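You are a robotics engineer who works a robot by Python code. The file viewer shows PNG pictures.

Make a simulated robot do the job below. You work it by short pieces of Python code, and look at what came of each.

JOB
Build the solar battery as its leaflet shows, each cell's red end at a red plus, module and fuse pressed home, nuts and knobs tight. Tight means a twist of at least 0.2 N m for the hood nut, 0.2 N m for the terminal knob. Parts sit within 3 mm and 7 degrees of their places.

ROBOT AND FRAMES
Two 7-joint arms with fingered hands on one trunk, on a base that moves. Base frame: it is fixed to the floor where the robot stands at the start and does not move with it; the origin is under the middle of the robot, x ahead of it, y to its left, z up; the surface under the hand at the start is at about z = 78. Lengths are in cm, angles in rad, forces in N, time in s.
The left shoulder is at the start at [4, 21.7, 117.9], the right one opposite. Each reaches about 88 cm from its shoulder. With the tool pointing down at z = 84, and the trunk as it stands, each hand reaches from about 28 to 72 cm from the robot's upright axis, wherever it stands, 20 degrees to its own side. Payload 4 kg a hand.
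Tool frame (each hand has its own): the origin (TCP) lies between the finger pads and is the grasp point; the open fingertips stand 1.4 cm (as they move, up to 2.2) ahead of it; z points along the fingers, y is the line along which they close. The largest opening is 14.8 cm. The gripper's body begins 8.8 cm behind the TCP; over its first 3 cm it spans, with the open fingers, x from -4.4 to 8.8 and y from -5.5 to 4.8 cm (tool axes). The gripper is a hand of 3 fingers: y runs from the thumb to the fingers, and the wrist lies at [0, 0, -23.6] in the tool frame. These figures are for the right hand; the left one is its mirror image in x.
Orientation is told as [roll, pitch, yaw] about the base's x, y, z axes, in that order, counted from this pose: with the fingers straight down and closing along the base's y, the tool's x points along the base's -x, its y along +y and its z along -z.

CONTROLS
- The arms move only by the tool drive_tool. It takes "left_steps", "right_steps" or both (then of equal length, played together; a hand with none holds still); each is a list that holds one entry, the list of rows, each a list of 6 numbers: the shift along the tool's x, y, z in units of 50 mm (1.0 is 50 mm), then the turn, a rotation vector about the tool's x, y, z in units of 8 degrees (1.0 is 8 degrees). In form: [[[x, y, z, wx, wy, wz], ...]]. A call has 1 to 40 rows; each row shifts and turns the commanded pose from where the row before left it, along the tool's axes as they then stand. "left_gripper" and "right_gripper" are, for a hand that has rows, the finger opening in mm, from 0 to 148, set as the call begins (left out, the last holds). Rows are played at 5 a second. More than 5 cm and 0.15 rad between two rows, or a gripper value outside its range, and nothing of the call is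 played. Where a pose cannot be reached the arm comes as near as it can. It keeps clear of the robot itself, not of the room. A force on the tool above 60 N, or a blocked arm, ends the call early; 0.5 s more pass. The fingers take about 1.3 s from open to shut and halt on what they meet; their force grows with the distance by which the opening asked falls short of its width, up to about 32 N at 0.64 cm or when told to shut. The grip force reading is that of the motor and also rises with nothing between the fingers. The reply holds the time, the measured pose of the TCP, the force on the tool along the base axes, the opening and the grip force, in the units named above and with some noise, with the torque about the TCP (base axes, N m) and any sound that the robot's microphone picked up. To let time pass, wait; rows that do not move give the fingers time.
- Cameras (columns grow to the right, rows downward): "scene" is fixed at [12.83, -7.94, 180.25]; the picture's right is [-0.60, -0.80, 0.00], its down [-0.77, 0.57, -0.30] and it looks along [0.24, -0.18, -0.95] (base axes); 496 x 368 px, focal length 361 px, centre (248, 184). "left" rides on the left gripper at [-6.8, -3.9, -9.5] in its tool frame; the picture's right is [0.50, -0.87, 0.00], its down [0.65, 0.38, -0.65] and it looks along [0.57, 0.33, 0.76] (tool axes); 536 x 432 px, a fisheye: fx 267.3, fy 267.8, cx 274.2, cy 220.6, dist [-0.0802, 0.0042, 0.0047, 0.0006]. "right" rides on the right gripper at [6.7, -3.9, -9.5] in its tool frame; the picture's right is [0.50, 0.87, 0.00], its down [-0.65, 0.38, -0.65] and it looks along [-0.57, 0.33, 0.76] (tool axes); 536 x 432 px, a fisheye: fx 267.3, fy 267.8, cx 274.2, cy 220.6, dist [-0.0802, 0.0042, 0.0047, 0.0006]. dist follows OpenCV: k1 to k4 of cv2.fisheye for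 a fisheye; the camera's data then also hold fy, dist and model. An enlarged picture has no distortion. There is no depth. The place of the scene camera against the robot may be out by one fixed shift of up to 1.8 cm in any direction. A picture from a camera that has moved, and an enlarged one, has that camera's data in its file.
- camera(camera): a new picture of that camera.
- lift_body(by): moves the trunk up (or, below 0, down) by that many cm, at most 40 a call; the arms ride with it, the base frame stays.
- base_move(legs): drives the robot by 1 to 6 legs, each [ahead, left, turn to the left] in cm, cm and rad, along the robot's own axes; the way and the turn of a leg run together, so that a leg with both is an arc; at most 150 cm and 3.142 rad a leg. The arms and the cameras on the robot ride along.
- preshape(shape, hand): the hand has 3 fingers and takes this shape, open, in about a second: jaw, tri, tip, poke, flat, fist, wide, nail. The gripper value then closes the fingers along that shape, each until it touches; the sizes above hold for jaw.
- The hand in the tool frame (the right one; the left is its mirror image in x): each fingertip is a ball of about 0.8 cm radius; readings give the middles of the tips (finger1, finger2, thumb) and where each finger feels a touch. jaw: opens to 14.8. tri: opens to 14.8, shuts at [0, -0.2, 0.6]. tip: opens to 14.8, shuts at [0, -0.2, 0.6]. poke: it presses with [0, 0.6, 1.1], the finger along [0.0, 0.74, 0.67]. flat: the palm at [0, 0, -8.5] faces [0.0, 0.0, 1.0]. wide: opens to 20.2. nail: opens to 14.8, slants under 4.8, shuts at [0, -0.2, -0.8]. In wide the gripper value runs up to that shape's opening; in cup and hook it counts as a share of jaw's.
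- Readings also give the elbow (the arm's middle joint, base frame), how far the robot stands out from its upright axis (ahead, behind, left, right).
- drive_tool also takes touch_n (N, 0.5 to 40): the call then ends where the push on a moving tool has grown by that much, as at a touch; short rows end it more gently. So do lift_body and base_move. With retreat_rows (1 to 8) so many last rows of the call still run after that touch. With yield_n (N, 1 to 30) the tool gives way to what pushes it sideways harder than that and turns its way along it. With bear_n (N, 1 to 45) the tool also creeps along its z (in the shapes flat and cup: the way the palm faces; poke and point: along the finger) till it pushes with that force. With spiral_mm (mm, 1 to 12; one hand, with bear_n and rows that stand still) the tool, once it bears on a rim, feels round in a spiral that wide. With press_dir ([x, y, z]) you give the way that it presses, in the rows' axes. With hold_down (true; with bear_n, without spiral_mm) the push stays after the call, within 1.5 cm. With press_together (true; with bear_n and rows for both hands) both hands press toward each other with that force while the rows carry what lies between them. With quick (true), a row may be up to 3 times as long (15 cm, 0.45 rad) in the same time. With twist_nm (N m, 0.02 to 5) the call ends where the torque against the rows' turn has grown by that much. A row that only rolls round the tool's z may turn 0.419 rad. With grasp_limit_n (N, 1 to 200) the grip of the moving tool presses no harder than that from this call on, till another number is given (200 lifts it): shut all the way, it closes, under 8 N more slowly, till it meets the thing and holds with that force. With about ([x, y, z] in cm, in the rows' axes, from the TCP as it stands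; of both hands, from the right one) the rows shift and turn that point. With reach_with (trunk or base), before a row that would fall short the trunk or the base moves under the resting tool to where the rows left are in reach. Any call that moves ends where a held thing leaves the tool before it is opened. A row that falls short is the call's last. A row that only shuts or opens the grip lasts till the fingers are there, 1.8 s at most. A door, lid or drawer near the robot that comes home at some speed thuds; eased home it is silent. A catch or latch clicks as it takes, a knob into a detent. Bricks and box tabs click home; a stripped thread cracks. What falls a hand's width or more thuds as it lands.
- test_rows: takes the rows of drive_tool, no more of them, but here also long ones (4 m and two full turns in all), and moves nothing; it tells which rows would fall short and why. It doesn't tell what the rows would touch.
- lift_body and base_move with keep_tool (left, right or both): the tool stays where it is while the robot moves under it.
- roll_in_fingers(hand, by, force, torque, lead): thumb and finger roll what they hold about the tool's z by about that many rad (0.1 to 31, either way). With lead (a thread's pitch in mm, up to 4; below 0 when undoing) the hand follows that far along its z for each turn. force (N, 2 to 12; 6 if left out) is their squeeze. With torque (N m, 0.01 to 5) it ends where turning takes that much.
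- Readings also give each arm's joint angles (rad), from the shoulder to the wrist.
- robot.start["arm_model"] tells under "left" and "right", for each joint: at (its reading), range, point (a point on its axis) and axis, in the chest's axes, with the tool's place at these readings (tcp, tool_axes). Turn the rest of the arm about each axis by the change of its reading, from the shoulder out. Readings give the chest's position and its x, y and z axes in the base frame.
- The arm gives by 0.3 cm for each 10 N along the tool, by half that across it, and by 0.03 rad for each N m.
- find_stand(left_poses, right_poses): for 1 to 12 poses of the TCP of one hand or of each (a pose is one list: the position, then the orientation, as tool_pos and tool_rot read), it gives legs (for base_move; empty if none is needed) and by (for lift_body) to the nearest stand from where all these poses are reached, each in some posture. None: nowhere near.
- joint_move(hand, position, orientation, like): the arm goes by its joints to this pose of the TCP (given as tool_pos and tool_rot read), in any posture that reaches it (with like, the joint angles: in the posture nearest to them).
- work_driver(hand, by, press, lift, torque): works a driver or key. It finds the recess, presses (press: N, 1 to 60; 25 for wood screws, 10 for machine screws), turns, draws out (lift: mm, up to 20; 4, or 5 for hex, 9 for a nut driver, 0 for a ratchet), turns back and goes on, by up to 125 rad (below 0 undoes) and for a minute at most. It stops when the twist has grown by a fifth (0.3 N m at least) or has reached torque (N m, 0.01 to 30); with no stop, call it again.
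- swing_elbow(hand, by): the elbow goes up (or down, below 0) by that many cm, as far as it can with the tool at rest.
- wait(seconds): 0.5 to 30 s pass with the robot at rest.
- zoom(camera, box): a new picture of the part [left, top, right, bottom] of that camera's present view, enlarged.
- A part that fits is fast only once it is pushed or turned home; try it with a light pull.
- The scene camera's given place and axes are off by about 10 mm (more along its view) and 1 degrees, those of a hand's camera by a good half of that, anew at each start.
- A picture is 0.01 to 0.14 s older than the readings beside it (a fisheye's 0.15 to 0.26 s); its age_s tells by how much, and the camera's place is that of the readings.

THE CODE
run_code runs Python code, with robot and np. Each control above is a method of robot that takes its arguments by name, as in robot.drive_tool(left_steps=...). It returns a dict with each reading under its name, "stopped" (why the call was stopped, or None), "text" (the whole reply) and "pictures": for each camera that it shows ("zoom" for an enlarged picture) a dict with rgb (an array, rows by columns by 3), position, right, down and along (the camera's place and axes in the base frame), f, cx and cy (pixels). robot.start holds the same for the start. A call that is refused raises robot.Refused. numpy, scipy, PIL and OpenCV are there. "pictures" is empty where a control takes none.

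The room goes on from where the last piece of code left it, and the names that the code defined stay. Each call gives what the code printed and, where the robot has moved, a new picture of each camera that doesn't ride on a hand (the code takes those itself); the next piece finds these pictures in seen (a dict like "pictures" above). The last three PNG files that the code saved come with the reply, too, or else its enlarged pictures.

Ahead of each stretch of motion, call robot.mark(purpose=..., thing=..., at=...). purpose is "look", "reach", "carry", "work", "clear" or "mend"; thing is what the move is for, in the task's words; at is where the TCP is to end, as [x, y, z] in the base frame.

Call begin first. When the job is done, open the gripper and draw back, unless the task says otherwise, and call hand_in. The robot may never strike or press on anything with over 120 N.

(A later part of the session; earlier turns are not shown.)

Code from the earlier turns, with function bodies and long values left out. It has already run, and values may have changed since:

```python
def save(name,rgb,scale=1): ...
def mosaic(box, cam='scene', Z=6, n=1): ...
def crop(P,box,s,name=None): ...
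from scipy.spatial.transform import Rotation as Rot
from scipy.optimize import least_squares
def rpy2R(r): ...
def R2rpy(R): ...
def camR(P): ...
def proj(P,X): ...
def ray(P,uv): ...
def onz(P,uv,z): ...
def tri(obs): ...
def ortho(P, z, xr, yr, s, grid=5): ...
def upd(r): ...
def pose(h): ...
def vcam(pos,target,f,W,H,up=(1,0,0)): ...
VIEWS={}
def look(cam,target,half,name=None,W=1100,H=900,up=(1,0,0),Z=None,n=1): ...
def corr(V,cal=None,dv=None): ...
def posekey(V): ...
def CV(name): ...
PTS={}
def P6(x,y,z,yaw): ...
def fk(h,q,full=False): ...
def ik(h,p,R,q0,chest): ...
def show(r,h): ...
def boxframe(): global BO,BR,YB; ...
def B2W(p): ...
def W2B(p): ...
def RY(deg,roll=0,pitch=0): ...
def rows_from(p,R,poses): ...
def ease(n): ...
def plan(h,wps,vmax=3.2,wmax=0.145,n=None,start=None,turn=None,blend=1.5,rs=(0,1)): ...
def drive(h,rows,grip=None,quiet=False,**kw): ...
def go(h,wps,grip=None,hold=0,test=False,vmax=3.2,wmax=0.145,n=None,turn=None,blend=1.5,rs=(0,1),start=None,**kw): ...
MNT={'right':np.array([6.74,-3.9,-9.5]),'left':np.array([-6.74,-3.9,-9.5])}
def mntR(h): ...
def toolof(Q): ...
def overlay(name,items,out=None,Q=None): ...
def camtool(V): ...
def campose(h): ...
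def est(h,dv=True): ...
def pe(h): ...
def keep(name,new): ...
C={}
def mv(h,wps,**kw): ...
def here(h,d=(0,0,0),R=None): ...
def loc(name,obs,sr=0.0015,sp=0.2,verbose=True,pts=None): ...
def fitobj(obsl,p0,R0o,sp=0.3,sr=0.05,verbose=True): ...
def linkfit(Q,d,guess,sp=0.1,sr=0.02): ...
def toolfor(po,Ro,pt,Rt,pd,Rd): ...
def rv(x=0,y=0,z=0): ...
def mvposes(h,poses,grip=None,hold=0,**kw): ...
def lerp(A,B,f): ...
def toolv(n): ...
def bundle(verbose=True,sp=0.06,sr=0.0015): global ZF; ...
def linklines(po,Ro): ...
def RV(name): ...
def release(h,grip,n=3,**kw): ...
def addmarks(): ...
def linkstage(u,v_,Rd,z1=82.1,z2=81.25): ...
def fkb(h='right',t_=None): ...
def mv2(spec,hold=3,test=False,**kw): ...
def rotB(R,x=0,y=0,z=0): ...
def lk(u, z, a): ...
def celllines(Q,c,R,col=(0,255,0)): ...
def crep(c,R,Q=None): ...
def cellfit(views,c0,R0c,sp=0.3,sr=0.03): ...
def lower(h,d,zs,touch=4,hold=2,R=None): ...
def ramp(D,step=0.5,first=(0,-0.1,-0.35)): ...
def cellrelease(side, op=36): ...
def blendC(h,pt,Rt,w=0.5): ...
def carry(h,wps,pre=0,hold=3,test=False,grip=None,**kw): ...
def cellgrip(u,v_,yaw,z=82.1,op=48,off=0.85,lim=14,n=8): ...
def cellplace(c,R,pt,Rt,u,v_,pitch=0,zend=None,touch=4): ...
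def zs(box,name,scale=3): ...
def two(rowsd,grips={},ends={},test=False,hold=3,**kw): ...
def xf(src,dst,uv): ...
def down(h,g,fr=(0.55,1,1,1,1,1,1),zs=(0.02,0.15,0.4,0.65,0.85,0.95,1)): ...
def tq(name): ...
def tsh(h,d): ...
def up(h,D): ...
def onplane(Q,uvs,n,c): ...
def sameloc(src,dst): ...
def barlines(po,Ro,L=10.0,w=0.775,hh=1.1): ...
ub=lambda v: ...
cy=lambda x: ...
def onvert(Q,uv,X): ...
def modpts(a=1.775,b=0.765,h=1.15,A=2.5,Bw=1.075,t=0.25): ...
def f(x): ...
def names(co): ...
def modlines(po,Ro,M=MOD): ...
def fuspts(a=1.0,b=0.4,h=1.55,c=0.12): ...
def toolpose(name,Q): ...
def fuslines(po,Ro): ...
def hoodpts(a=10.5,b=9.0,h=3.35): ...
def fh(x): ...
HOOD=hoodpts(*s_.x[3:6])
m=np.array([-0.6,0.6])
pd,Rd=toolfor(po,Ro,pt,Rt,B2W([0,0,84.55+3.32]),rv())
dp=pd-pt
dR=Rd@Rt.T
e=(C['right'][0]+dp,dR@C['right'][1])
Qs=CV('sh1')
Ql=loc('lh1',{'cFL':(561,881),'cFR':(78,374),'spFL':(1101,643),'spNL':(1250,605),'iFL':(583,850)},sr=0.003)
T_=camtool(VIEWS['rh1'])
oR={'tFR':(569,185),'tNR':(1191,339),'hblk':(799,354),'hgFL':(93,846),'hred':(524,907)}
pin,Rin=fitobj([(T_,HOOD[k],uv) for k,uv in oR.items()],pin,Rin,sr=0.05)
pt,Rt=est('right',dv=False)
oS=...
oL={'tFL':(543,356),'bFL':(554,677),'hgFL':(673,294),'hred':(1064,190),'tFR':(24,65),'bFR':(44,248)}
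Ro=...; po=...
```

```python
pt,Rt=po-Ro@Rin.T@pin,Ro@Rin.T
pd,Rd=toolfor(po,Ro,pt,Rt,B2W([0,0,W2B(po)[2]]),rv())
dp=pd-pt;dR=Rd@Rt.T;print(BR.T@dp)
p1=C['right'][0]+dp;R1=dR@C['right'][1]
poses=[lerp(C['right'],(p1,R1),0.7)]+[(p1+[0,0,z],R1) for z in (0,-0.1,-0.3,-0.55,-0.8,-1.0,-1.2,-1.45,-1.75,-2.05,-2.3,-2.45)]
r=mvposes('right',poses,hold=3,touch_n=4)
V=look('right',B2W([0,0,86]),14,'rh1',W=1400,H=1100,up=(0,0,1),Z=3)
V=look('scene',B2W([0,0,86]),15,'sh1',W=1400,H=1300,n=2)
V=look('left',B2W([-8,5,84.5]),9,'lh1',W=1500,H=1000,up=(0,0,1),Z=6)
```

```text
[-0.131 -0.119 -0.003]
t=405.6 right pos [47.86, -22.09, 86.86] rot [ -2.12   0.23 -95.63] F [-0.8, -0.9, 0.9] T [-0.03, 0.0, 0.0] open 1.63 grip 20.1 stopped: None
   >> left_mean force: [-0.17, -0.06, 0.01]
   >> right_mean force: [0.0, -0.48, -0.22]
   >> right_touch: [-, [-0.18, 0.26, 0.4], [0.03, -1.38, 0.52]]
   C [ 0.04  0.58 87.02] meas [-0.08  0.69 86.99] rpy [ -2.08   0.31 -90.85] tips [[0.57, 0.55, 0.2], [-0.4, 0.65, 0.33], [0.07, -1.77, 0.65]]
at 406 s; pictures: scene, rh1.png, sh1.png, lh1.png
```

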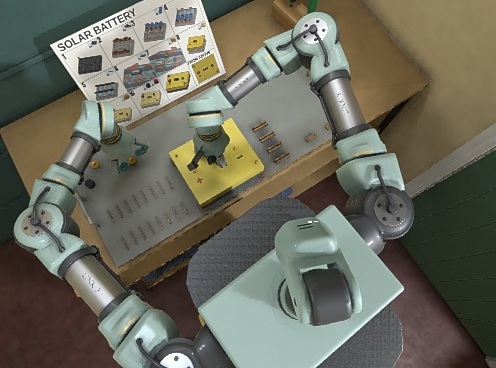

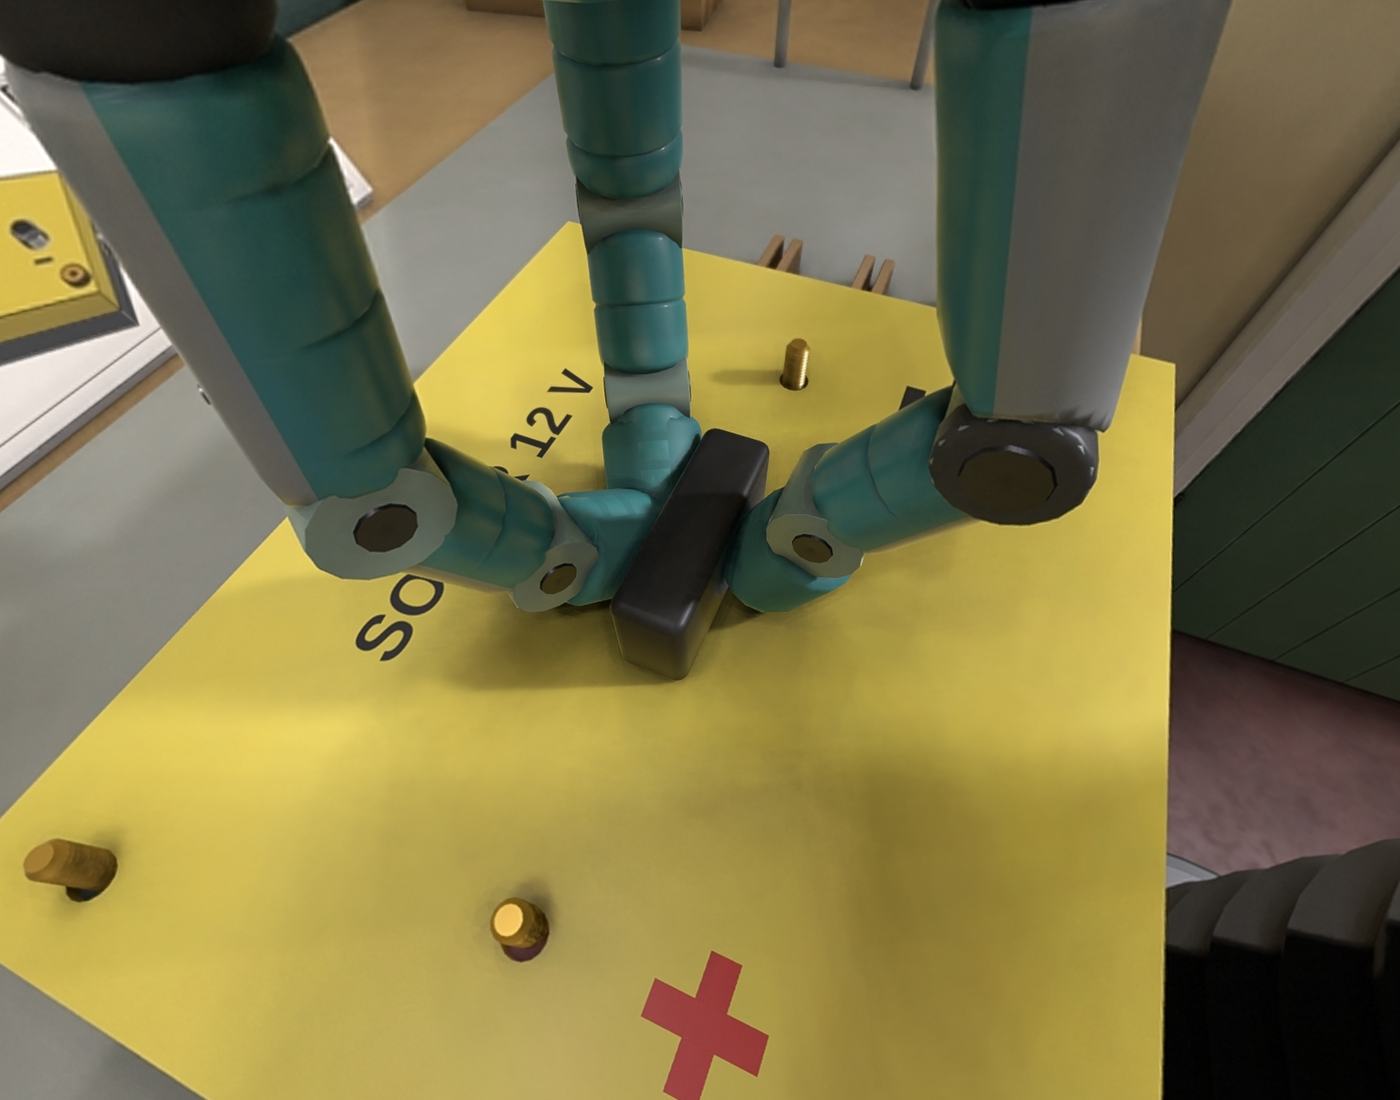

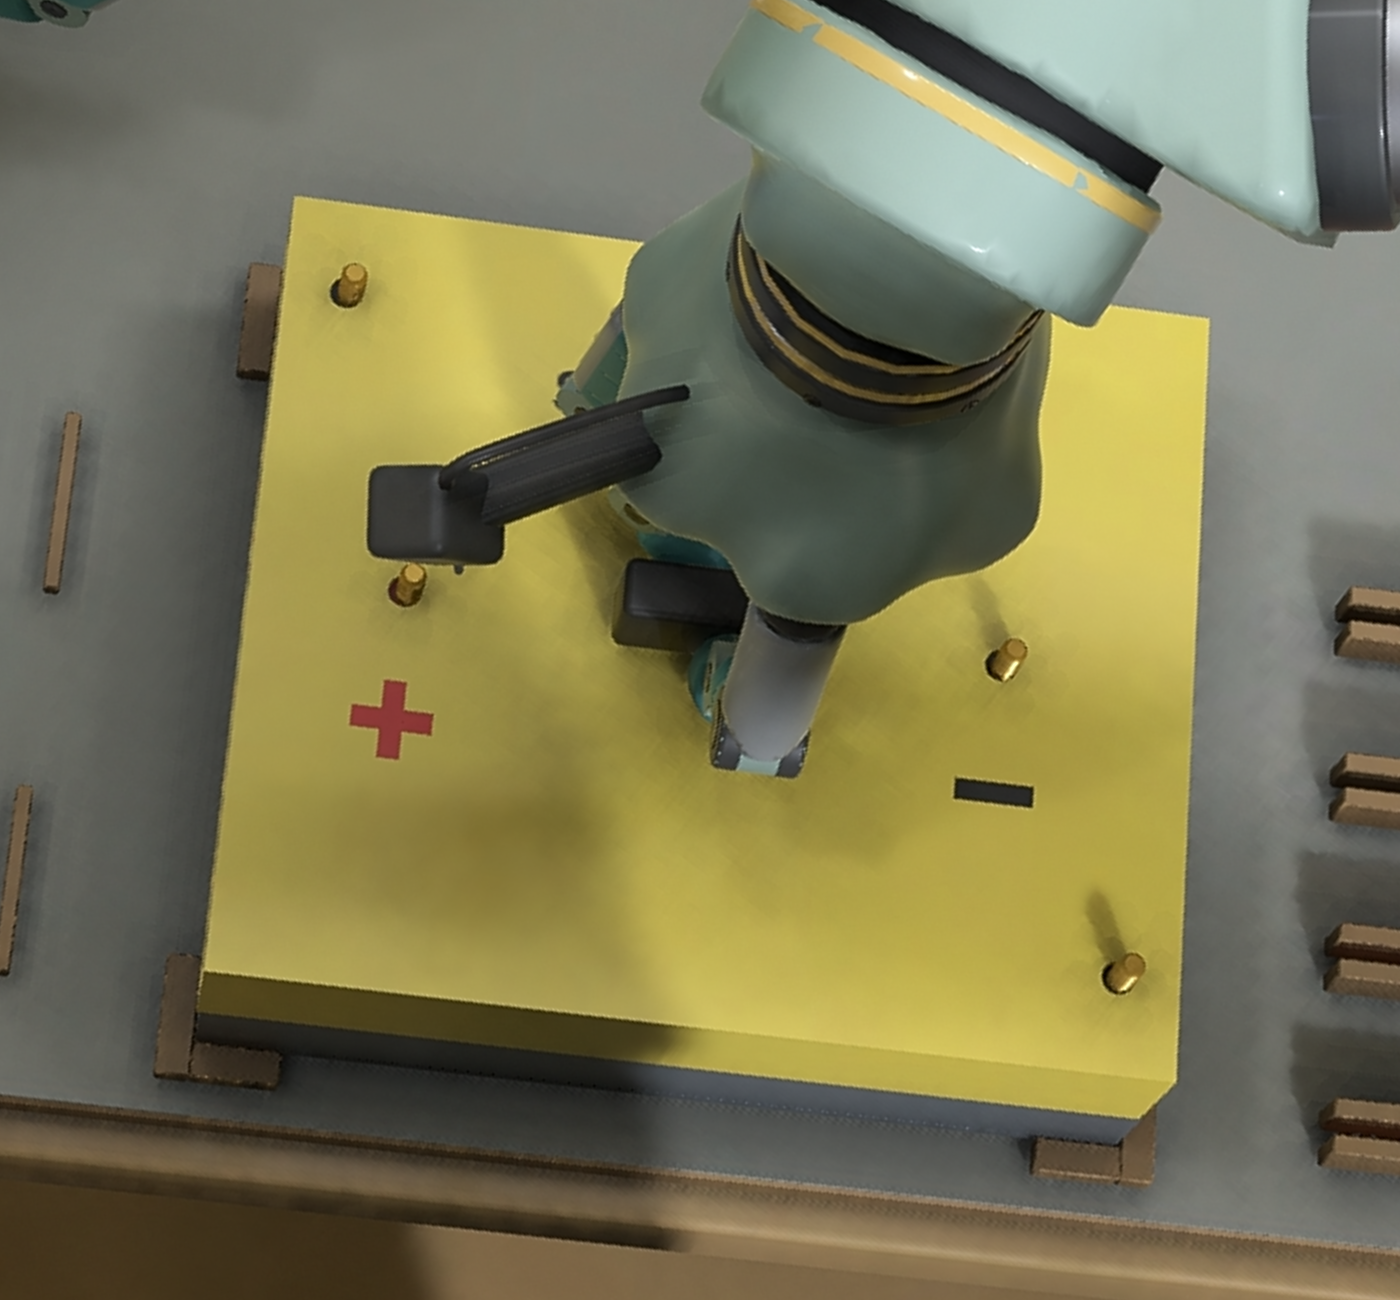

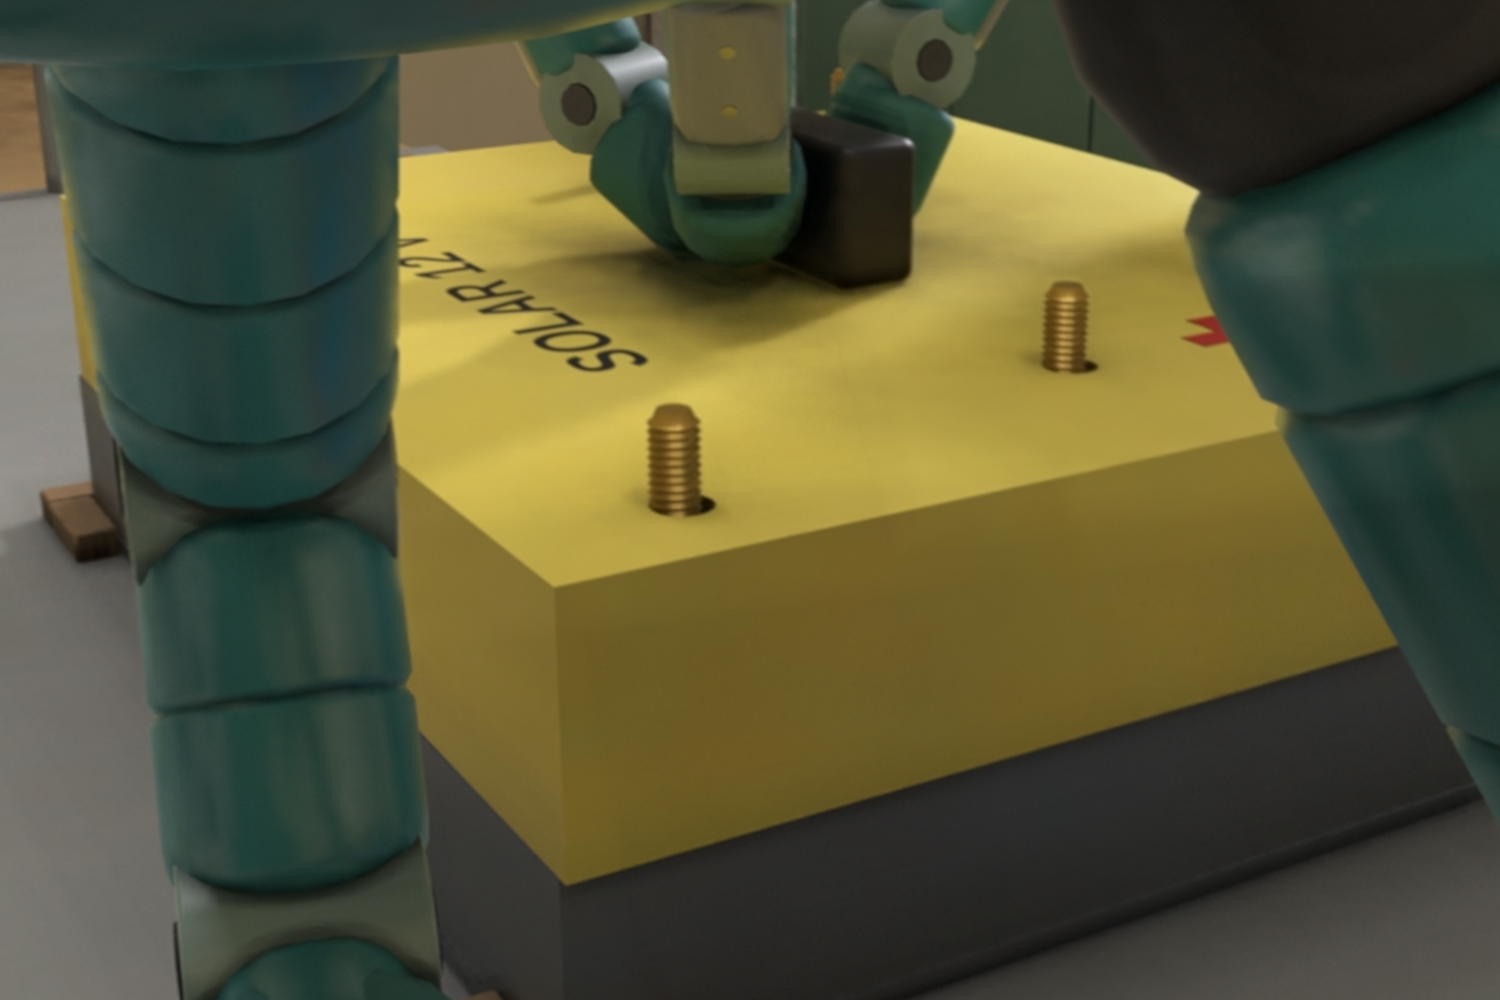

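```python
print({k:np.round(W2B(PTS[k]),2) for k in ['gFL','gNR','red','blk','nutA','nutB']})
print(HOOD)
print(list(VIEWS)[-20:])
```

```text
(cam, target, half, name=None, W=1100, H=900, up=(1, 0, 0), Z=None, n=1)
{'gFL': array([-9.13,  6.85, 86.46]), 'gNR': array([ 9.11, -6.85, 86.47]), 'red': array([-7.16,  0.02, 86.42]), 'blk': array([ 6.15, -0.  , 86.44]), 'nutA': array([-20.95,  15.24,  80.25]), 'nutB': array([-31.04,  20.03,  80.25])}
{'hgFL': array([-9.12,  6.85,  0.  ]), 'hgNR': array([ 9.12, -6.85,  0.  ]), 'hred': array([-7.16,  0.  ,  0.  ]), 'hblk': array([6.15, 0.  , 0.  ]), 'tNL': array([-10.51 ,  -9.044,   0.   ]), 'bNL': array([-10.51 ,  -9.044,  -3.32 ]), 'tFL': array([-10.51 ,   9.044,   0.   ]), 'bFL': array([-10.51 ,   9.044,  -3.32 ]), 'tFR': array([10.51 ,  9.044,  0.   ]), 'bFR': array([10.51 ,  9.044, -3.32 ]), 'tNR': array([10.51 , -9.044,  0.   ]), 'bNR': array([10.51 , -9.044, -3.32 ])}
['sb7', 'lb1c', 'lbR', 'lbL', 'rm1', 'sm1', 'ls1', 'rm2', 'rm3', 'sm2', 'sb8', 'rm4', 'lf1', 'rf2', 'rf3', 'rh1', 'sh1', 'sb9', 'rh2', 'lh1']
at 406 s; pictures: none, as the robot has not moved
```

```python
V=look('left',PTS['nutA'],5.0,'ln1',W=1100,H=900,up=(0,0,1))
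V=look('scene',B2W([-14,7,82]),29,'sn1',W=1200,H=800,up=tuple(BR@[0,1,0]))
r=robot.camera(camera='left');save('lraw.png',r['pictures']['left']['rgb'])
```

```text
at 406 s; pictures: ln1.png, sn1.png, lraw.png
```

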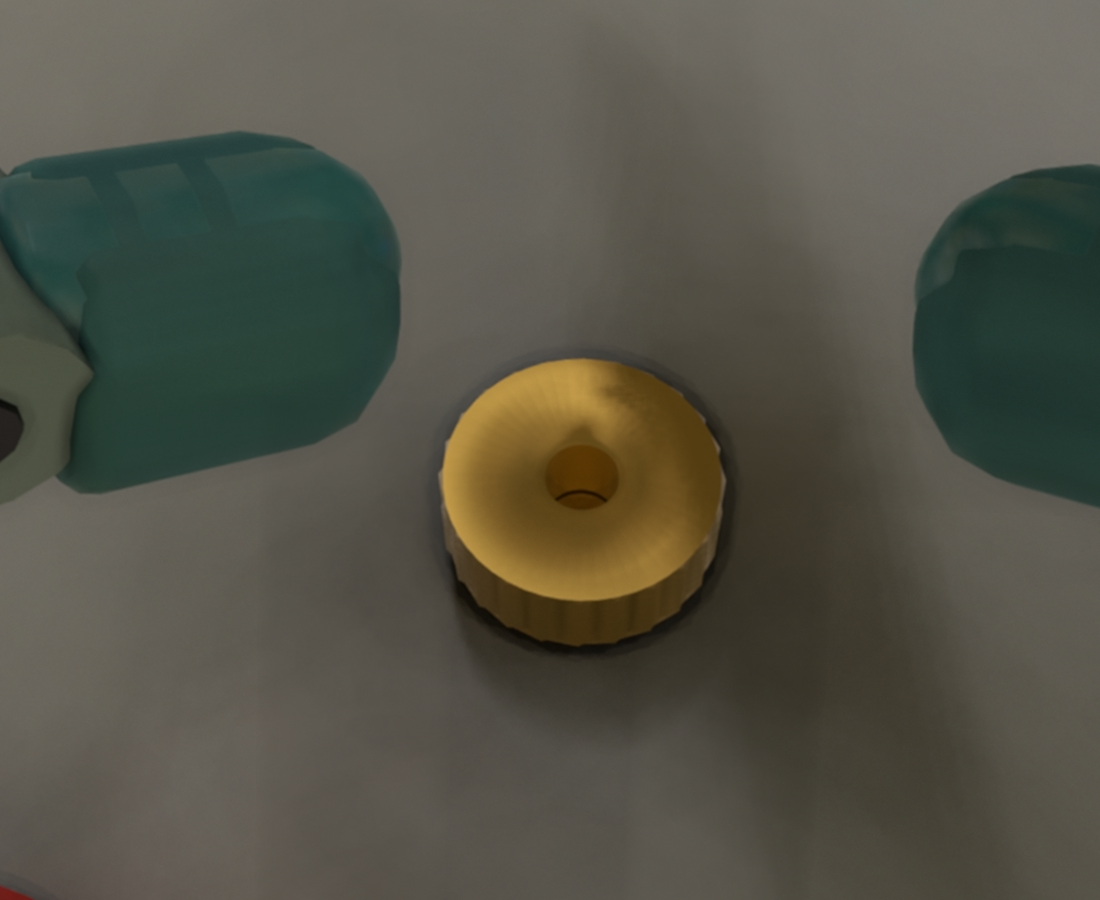

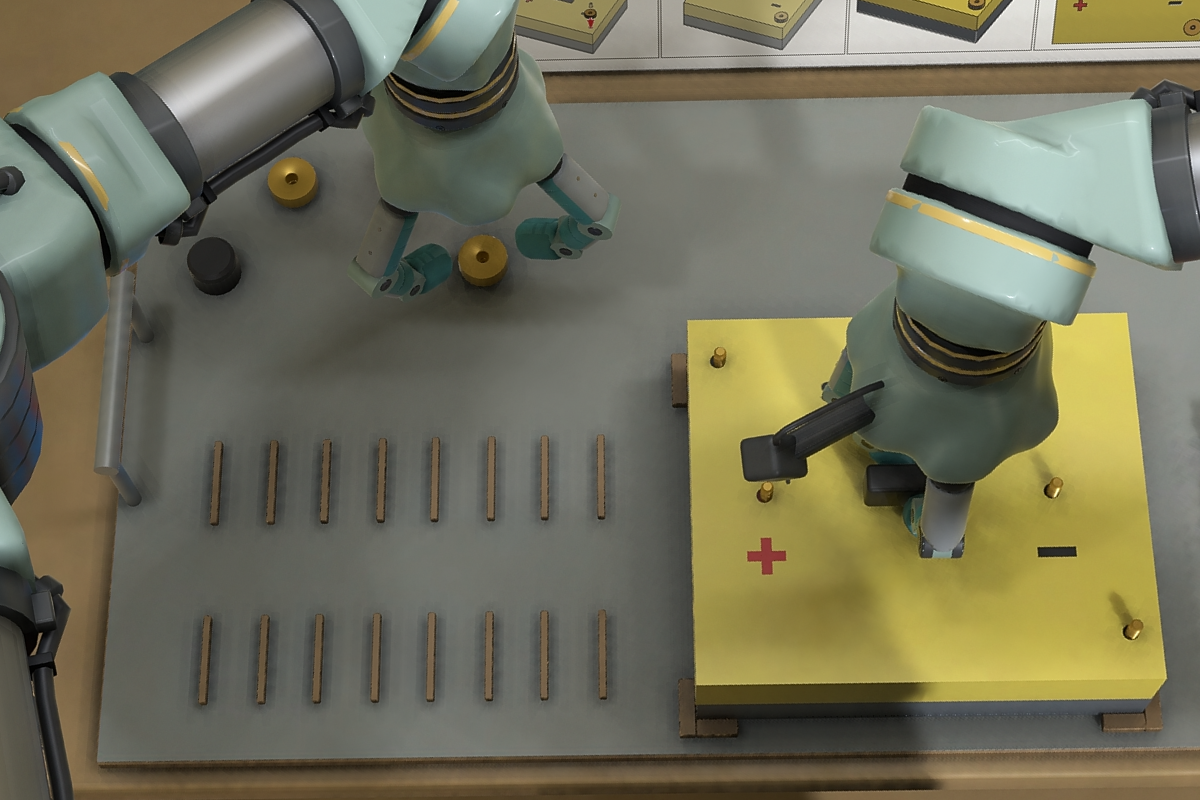

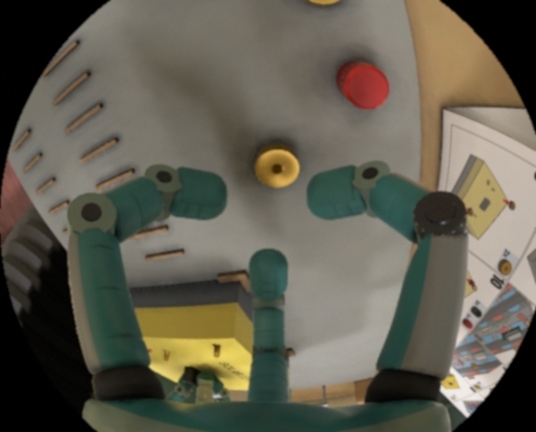

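```python
T=camtool(VIEWS['ln1'])
def circ_fit(T,uvs,r0,c0,free_r=False):
    "circle (normal = tool z) from rim pixels, in the tool frame"
    uvs=np.array(uvs,float)
    def f(x):
        P=onz(T,uvs,x[2]);return (np.linalg.norm(P[:,:2]-x[:2],axis=1)-r0)/0.02
    s=least_squares(f,np.array(c0,float));return s.x,s.fun*0.02
rim=[(443,480),(722,478),(582,359),(582,601),(480,398),(685,398),(478,560),(688,560)]
print(circ_fit(T,rim,1.265,[0,0,3.9]))
for z in (3.8,3.9,4.0): print(z,onz(T,[(582,477)],z))
print('C',W2B(C['left'][0]),'est',W2B(est('left')[0]))
# park pose views
rb=robot.camera(camera='right')['pictures']['right']
def camat(h,p,R,base):
    Q={k:v for k,v in base.items() if k!='rgb'};Rc=R@mntR(h);Q.update(position=p+R@MNT[h],right=Rc[:,0],down=Rc[:,1],along=Rc[:,2]);return Q
for pos,yaw in [((28,4,93),100),((28,8,93),110),((27,10,93),120),((28,0,93),100)]:
    Q=camat('right',B2W(pos),RY(yaw),rb);print(pos,yaw,np.round(proj(Q,[PTS[k] for k in ['gFL','red','blk','gNR']])).tolist())
for k in ['gFL','red','blk','gNR']:
    for yaw in (170,90,0,-60):
        rows=plan('left',[C['left'][0]+[0,0,7],PTS[k]+[0,0,4],(PTS[k],RY(yaw))],start=C['left'],turn=np.radians(yaw-105))
        t=robot.test_rows(left_steps=[rows[:40]])['text'];print(k,yaw,len(rows),t[:200].replace('\n',' | '))
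```

```text
(array([ 0.171, -0.595,  3.986]), array([-0.002, -0.005,  0.004,  0.002, -0.003,  0.002,  0.002, -0.   ]))
3.8 [[ 0.058 -0.66   3.8  ]]
3.9 [[ 0.11  -0.633  3.9  ]]
4.0 [[ 0.161 -0.605  4.   ]]
C [-20.95  15.    84.  ] est [-21.174  14.82   84.09 ]
(28, 4, 93) 100 [[116.0, 315.0], [154.0, 329.0], [185.0, 302.0], [243.0, 315.0]]
(28, 8, 93) 110 [[103.0, 308.0], [141.0, 325.0], [182.0, 305.0], [237.0, 322.0]]
(27, 10, 93) 120 [[84.0, 292.0], [120.0, 314.0], [169.0, 300.0], [221.0, 321.0]]
(28, 0, 93) 100 [[96.0, 304.0], [133.0, 319.0], [156.0, 289.0], [216.0, 303.0]]
gFL 170 11 every row is in reach | left fingertips at the last pose, as now bent (base frame): [[51.9, -14.2, 87.4], [56.7, -15.4, 87.4], [55.3, -10.7, 87.4]]
gFL 90 11 every row is in reach | left fingertips at the last pose, as now bent (base frame): [[53.4, -10.9, 87.4], [53.0, -15.8, 87.4], [57.4, -13.6, 87.4]]
gFL 0 16 every row is in reach | left fingertips at the last pose, as now bent (base frame): [[57.1, -12.2, 87.4], [52.2, -11.8, 87.4], [54.4, -16.2, 87.4]]
gFL -60 23 every row is in reach | left fingertips at the last pose, as now bent (base frame): [[56.9, -15.0, 87.4], [54.8, -10.5, 87.4], [52.1, -14.6, 87.4]]
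red 170 13 left hand would fall short: row 10, 11, 12, 13 (row 10: the arm would meet the other arm; short by 0.9 cm and 0.035 rad; the last pose is in reach with the trunk moved by -25.0 cm; with reach_with the
red 90 13 left hand would fall short: row 10, 11, 12, 13 (row 10: the arm would meet the other arm; short by 1.1 cm and 0.0 rad; the last pose is in reach with the trunk moved by -30.0 cm; with reach_with the r
red 0 16 left hand would fall short: row 13, 15 (row 13: the arm would meet the other arm; short by 2.0 cm and 0.14 rad; the last pose is in reach with the trunk moved by -30.0 cm; with reach_with the robot lo
red -60 23 left hand would fall short: row 19, 20, 21, 22 (row 19: the arm would meet the other arm; short by 1.4 cm and 0.14 rad; the last pose is in reach with the trunk moved by -20.0 cm; with reach_with the 
blk 170 16 left hand would fall short: row 10, 11, 12, 13, 14, 15, 16 (row 10: the arm would meet the other arm; short by 3.3 cm and 0.087 rad; the last pose is in reach with the trunk moved by -35.0 cm; with re
blk 90 16 left hand would fall short: row 10, 11, 12, 13, 14, 15, 16 (row 10: the arm would meet the other arm; short by 3.3 cm and 0.017 rad; the last pose is in reach with the trunk moved by -35.0 cm; with re
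blk 0 17 left hand would fall short: row 10, 11, 12, 13, 14, 15, 16, 17 (row 10: the arm would meet the other arm; short by 1.4 cm and 0.052 rad; the last pose is in reach with the trunk moved by -35.0 cm; wit
blk -60 23 left hand would fall short: row 14, 15, 16, 17, 18, 19, 20, 21, 22 (row 14: the arm would meet the other arm; short by 2.1 cm and 0.14 rad; the last pose is in reach with the trunk moved by -35.0 cm; 
gNR 170 18 left hand would fall short: row 10, 11, 12, 13, 14, 15, 16, 17, 18 (row 10: the arm would meet the other arm; short by 3.0 cm and 0.07 rad; another posture of the arm reaches the last pose; with reach
gNR 90 18 left hand would fall short: row 10, 11, 12, 13, 14, 15, 16, 18 (row 10: the arm would meet the other arm; short by 3.1 cm and 0.017 rad; another posture of the arm reaches the last pose; with reach_wi
gNR 0 18 left hand would fall short: row 10, 11, 12, 13, 14, 15, 16, 17, 18 (row 10: the arm would meet the other arm; short by 3.3 cm and 0.122 rad; another posture of the arm reaches the last pose; with reac
gNR -60 23 left hand would fall short: row 12, 13, 14, 15, 16, 17, 18, 19, 20, 21, 22, 23 (row 12: the arm would meet the other arm; short by 1.3 cm and 0.07 rad; another posture of the arm reaches the last pose
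at 406 s; pictures: scene
```

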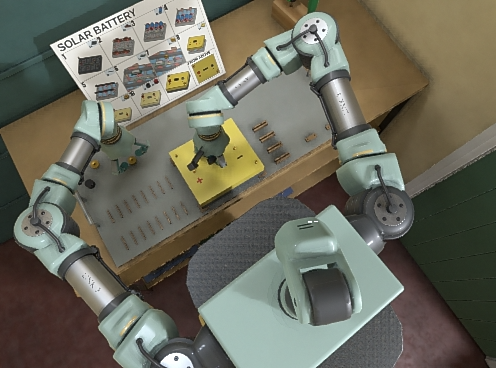

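```python
gR=(B2W([28,4,93]),RY(100))
p0=C['right'][0]
rowsR=[[0]*6]*4+plan('right',[p0+[0,0,4.5],B2W([6,1.5,93]),gR],start=C['right'],turn=np.radians(100-269),rs=(0.17,1))
gL=(B2W([-21.05,15.53,79.35]),RY(105))
rl=down('left',gL)
rowsL=[[0]*6]*(len(rowsR)-len(rl))+rl
two({'right':rowsR,'left':rowsL},test=True)
robot.mark(purpose='clear',thing='hood',at=gR[0].tolist())
r=two({'right':rowsR,'left':rowsL},grips={'right':32},ends={'right':gR,'left':gL})
V=look('left',PTS['nutA'],4.0,'ln2',W=1100,H=900,up=(0,0,1))
T=camtool(V)
overlay('ln2',[('ball',t,0.8) for t in V['tips']]+[('line',[[1.265*np.cos(a),1.265*np.sin(a),-0.75] for a in np.linspace(0,6.29,60)])],out='ov',Q=T)
r=robot.camera(camera='right');save('rraw.png',r['pictures']['right']['rgb'])
```

```text
33 every row is in reach
left fingertips at the last pose, as now bent (base frame): [[62.4, -0.1, 80.3], [63.3, -4.9, 80.3], [67.0, -1.7, 80.3]]
right fingertips at the last pose, as now bent (base frame): [[48.4, -51.0, 92.7], [48.3, -50.0, 92.5], [50.7, -50.2, 92.3]]
t=413.9 right pos [48.96, -50.46, 92.84] rot [-0.29  0.11 95.17] F [-1.2, 0.5, 0.0] T [-0.01, 0.02, -0.01] open 3.2 grip 0.0 stopped: None
   C [28.  4. 93.] meas [28.26  4.23 92.92] rpy [-0.36  0.16 99.94] tips [[2.01, 1.17, 0.65], [-2.12, 1.07, 0.57], [0.01, -2.42, 0.62]] q [1.73, 1.162, -1.812, 1.904, -2.093, 1.752, 0.108]
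t=413.9 left pos [64.26, -2.16, 79.5] rot [  0.06  -0.34 100.44] F [0.5, -0.3, -0.4] T [-0.02, 0.02, 0.02] open 3.84 grip 0.0 stopped: None
   C [-21.05  15.53  79.35] meas [-21.31  15.4   79.42] rpy [  0.11  -0.36 105.19] tips [[-2.42, 1.33, -0.83], [2.49, 1.3, -0.78], [0.09, -2.8, -0.88]] q [1.388, 0.267, -1.721, 1.087, -2.105, 1.567, 0.559]
   >> left_mean force: [-0.02, 0.23, 0.12]
   >> right_mean force: [-0.01, -0.29, 0.0]
at 414 s; pictures: scene, ln2.png, ov.png, rraw.png
```

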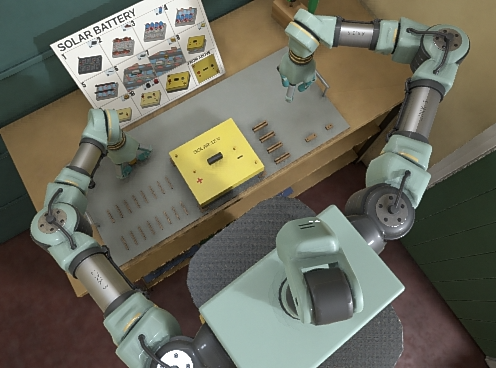

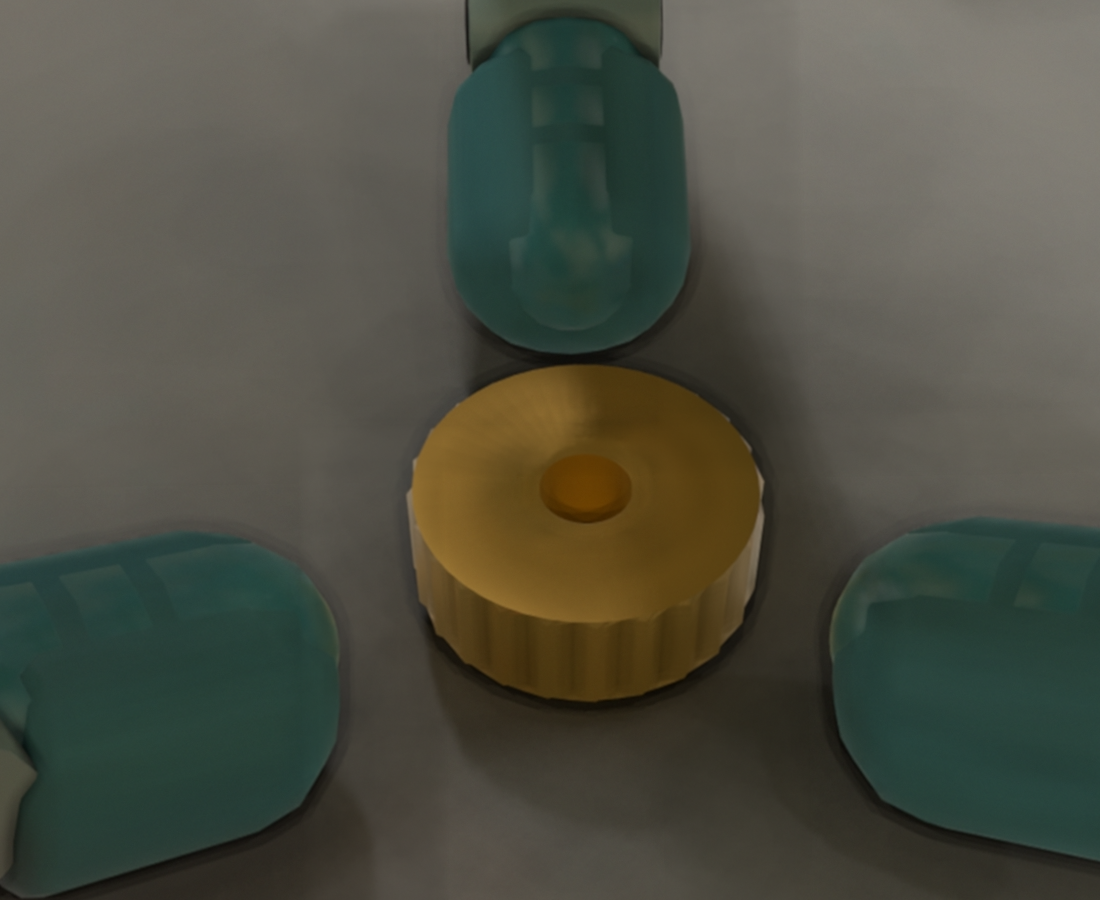

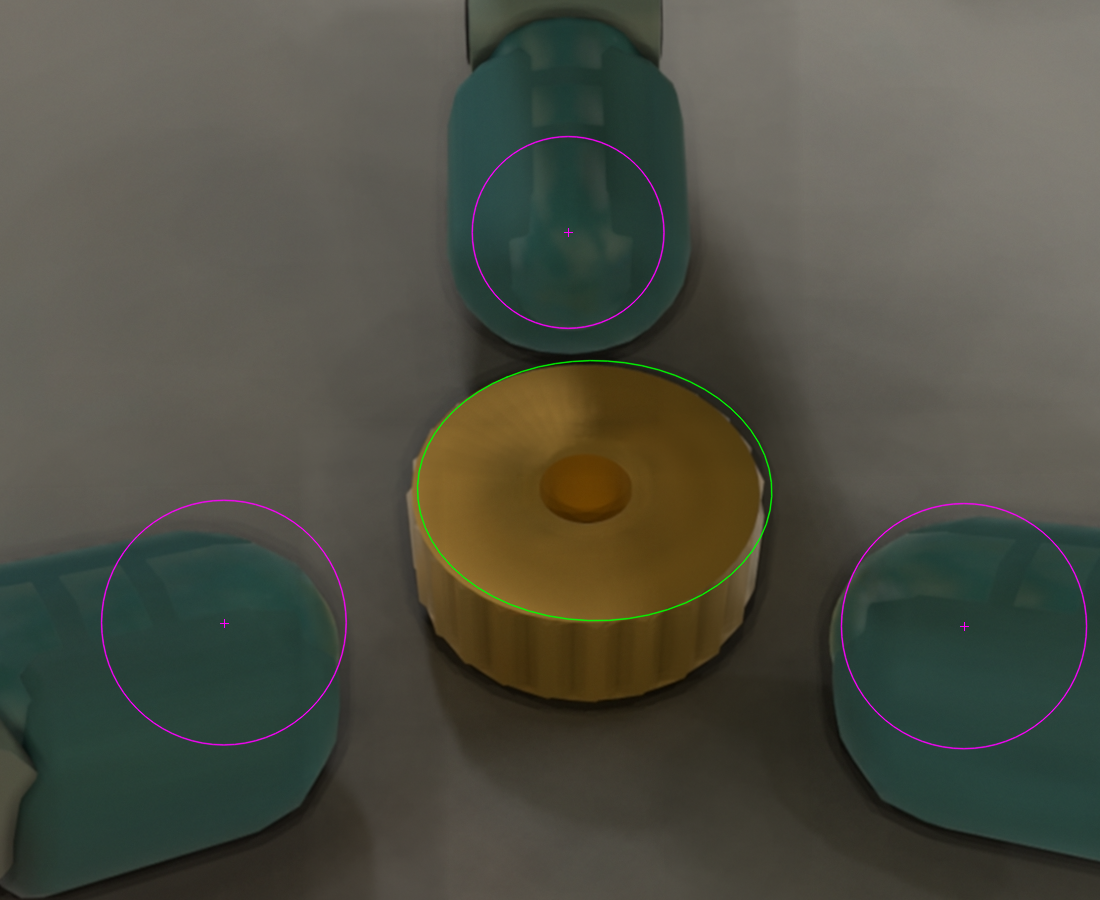

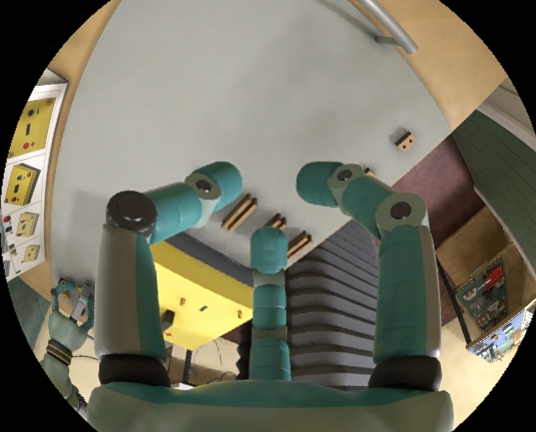

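```python
rim=[(413,490),(761,487),(586,365),(587,621)]
print(circ_fit(T,rim,1.265,[0,0,-0.7]))
r=robot.zoom(camera='scene',box=[105,50,225,115]);save('lf.png',r['pictures']['zoom']['rgb']);print(r['pictures']['zoom']['rgb'].shape)
V=look('scene',B2W([-2,29.5,82.5]),21,'sl',W=1500,H=520,up=(0,0,1))
V=look('scene',B2W([0,0,85]),14,'sb10',W=1100,H=900,up=tuple(BR@[0,1,0]))
```

```text
(array([ 0.133,  0.021, -0.588]), array([ 0.,  0., -0., -0.]))
(368, 496, 3)
at 414 s; pictures: lf.png, sl.png, sb10.png
```

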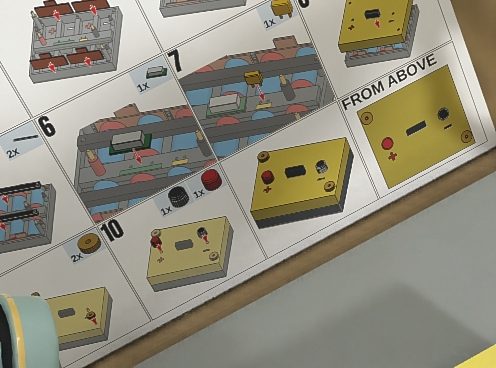

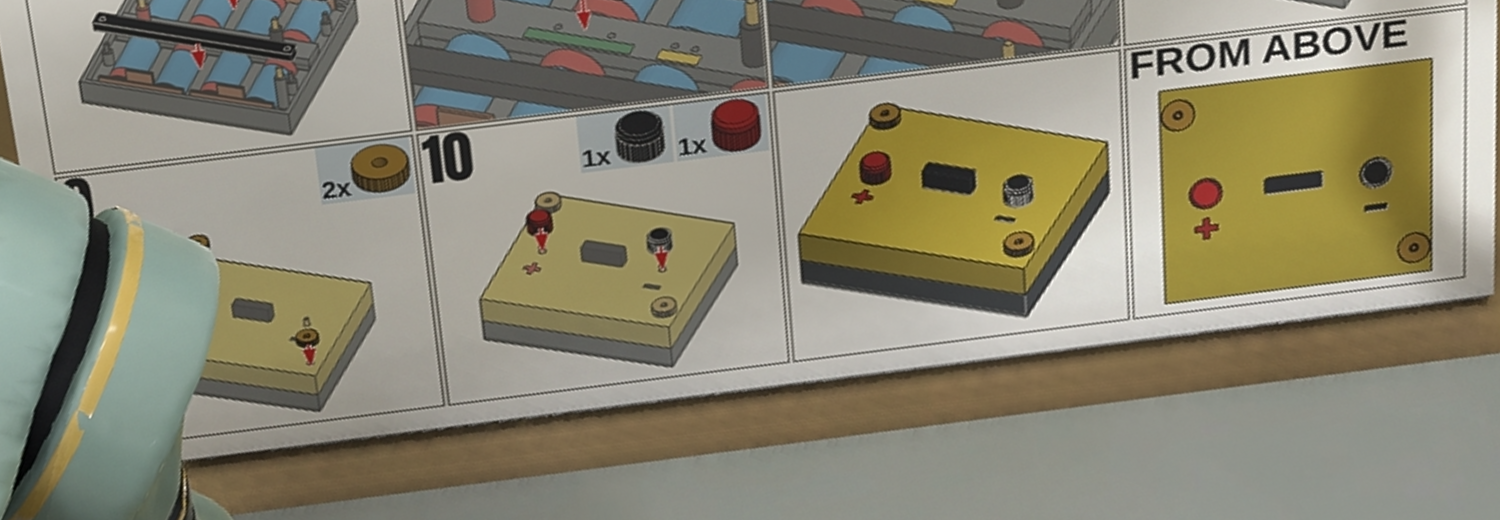

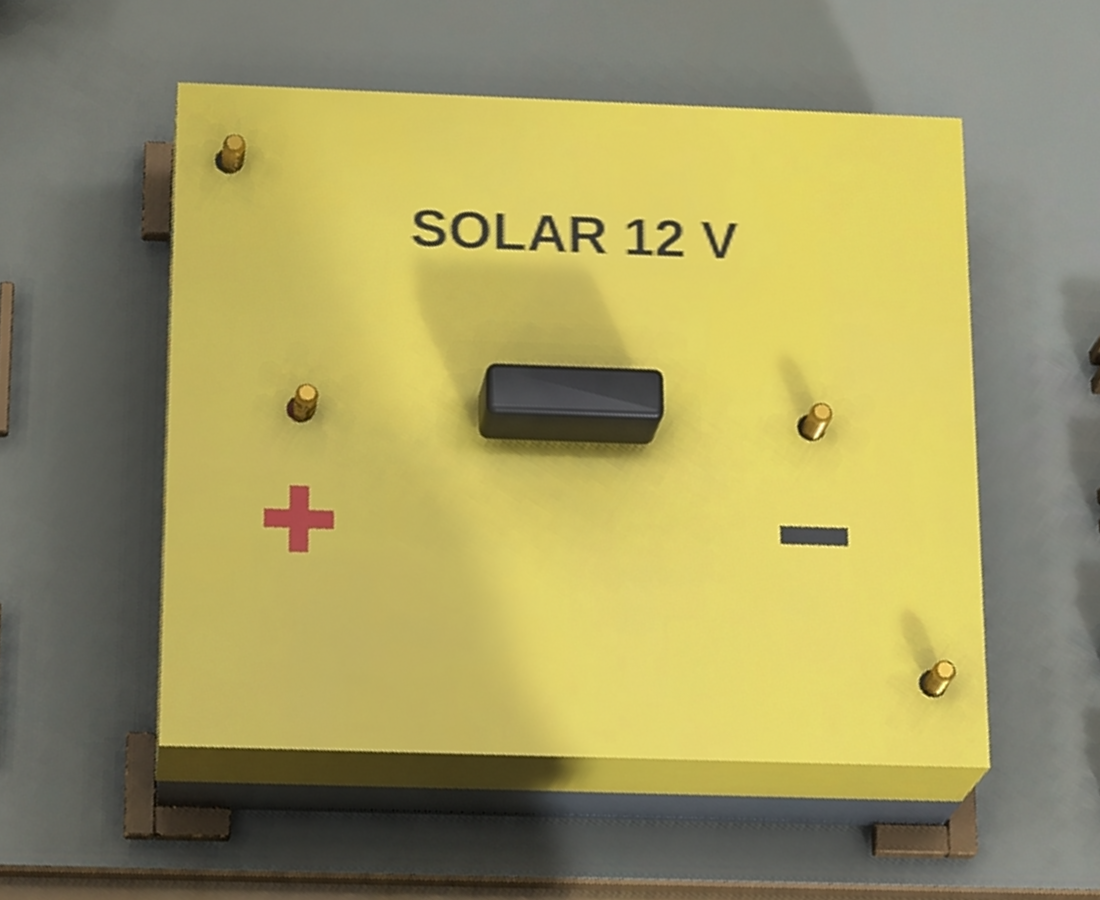

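```python
h='left'
g=tsh(h,(0.1,0.0,0.47))
robot.mark(purpose='reach',thing='hood nut',at=g[0].tolist())
r=mvposes(h,[lerp(C[h],g,0.6),g],touch_n=3,hold=1)
r=mvposes(h,[C[h]]*5,grip=0,grasp_limit_n=10)
print(r['text'])
V=look('left',PTS['nutA'],4.0,'ln3',W=1100,H=900,up=(0,0,1))
T=camtool(V)
print([j['range'] for j in robot.start['arm_model']['left']['joints']] if 'joints' in robot.start['arm_model']['left'] else robot.start['arm_model']['left'])
```

```text
t=414.7 left pos [64.45, -2.34, 79.08] rot [  0.17  -0.34 100.44] F [-0.4, 0.5, 0.9] T [-0.02, 0.05, 0.0] open 3.84 grip 0.0 stopped: None
   C [-20.95  15.56  78.88] meas [-21.2   15.52  78.93] rpy [  0.18  -0.39 105.23] tips [[-2.42, 1.33, -0.83], [2.49, 1.3, -0.78], [0.09, -2.8, -0.88]]
t=416.9 left pos [64.46, -2.36, 79.06] rot [  0.06  -0.34 100.44] F [-0.3, -0.4, 0.2] T [-0.03, -0.04, -0.02] open 2.17 grip 7.4 stopped: None
   >> left_mean force: [-0.06, -0.15, 0.02]
   >> left_touch: [[-1.09, 0.53, -0.8], [1.22, 0.61, -0.87], [0.02, -1.28, -0.92]]
   >> right_mean force: [0.05, -0.15, -0.06]
   C [-20.95  15.56  78.88] meas [-21.19  15.54  78.92] rpy [  0.11  -0.38 105.21] tips [[-1.59, 0.81, -0.86], [1.7, 0.84, -0.76], [-0.02, -1.74, -0.88]]
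time_s: 416.9
left_tool_pos: [64.46, -2.36, 79.06]
left_tool_rot: [0.001, -0.006, 1.753]
left_force: [-0.3, -0.4, 0.2]
left_mean force: [-0.06, -0.15, 0.02]
left_wrist_torque: [-0.03, -0.04, -0.02]
left_opening: 2.17
left_finger_force: 7.4
left_shape: nail
left_fingertips: [[-1.59, 0.81, -0.86], [1.7, 0.84, -0.76], [-0.02, -1.74, -0.88]]
left_touch: [[-1.09, 0.53, -0.8], [1.22, 0.61, -0.87], [0.02, -1.28, -0.92]]
left_joint angles: [1.379, 0.26, -1.721, 1.072, -2.105, 1.559, 0.555]
left_elbow: [43.8, 15.28, 110.26]
right_tool_pos: [48.96, -50.44, 92.85]
right_tool_rot: [-0.005, 0.002, 1.661]
right_force: [-0.6, 0.8, 0.1]
right_mean force: [0.05, -0.15, -0.06]
right_wrist_torque: [0.02, 0.05, 0.01]
right_opening: 3.2
right_finger_force: 0.1
right_shape: jaw
right_fingertips: [[2.01, 1.17, 0.65], [-2.12, 1.07, 0.57], [0.01, -2.42, 0.62]]
right_joint angles: [1.73, 1.162, -1.81, 1.904, -2.093, 1.752, 0.108]
right_elbow: [26.07, -66.41, 119.72]
left joints allow a turn about the tool's z of: [3.491, -2.793]
trunk travel left (down, up): [-35.0, 15.5]
robot x, y, heading: [4.0, -12.69, 0.009]
stands out: [67.1, 27.6, 35.4, 61.4]
chest position: [5.18, -13.06, 117.74]
chest axes: [[1.0, 0.0045, -0.0047], [-0.0045, 1.0, 0.0014], [0.0047, -0.0014, 1.0]]
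{'at': [1.75912, 0.44925, -1.58598, 1.56765, -2.06769, 2.00364, -1.11195], 'range': [[-1.15192, 2.96706], [-0.40143, 2.56563], [-2.56563, 2.56563], [0.03491, 2.51327], [-2.86234, 2.86234], [-2.86234, 2.86234], [-3.00197, 3.00197]], 'point': [[3.47, 14.74, 0.09], [3.47, 21.75, 0.08], [13.16, 26.51, 1.97], [37.05, 34.91, 6.58], [43.54, 28.23, 7.72], [51.7, 11.25, 9.03], [51.74, 11.24, 3.53]], 'axis': [[0.0, -1.0, 0.0008], [-0.1917, 0.0008, 0.9815], [-0.8841, -0.4344, -0.1723], [0.1851, 0.0129, -0.9826], [-0.4319, 0.8993, -0.0695], [0.3795, 0.7773, 0.5018], [-0.0082, 0.0019, 1.0]], 'slides': [False, False, False, False, False, False, False], 'tcp': [51.89, 11.2, -14.54], 'tool_axes': [[-1.0, 0.0001, -0.0082], [0.0001, 1.0, -0.0019], [0.0082, -0.0019, -1.0]]}
at 417 s; pictures: scene, ln3.png
```

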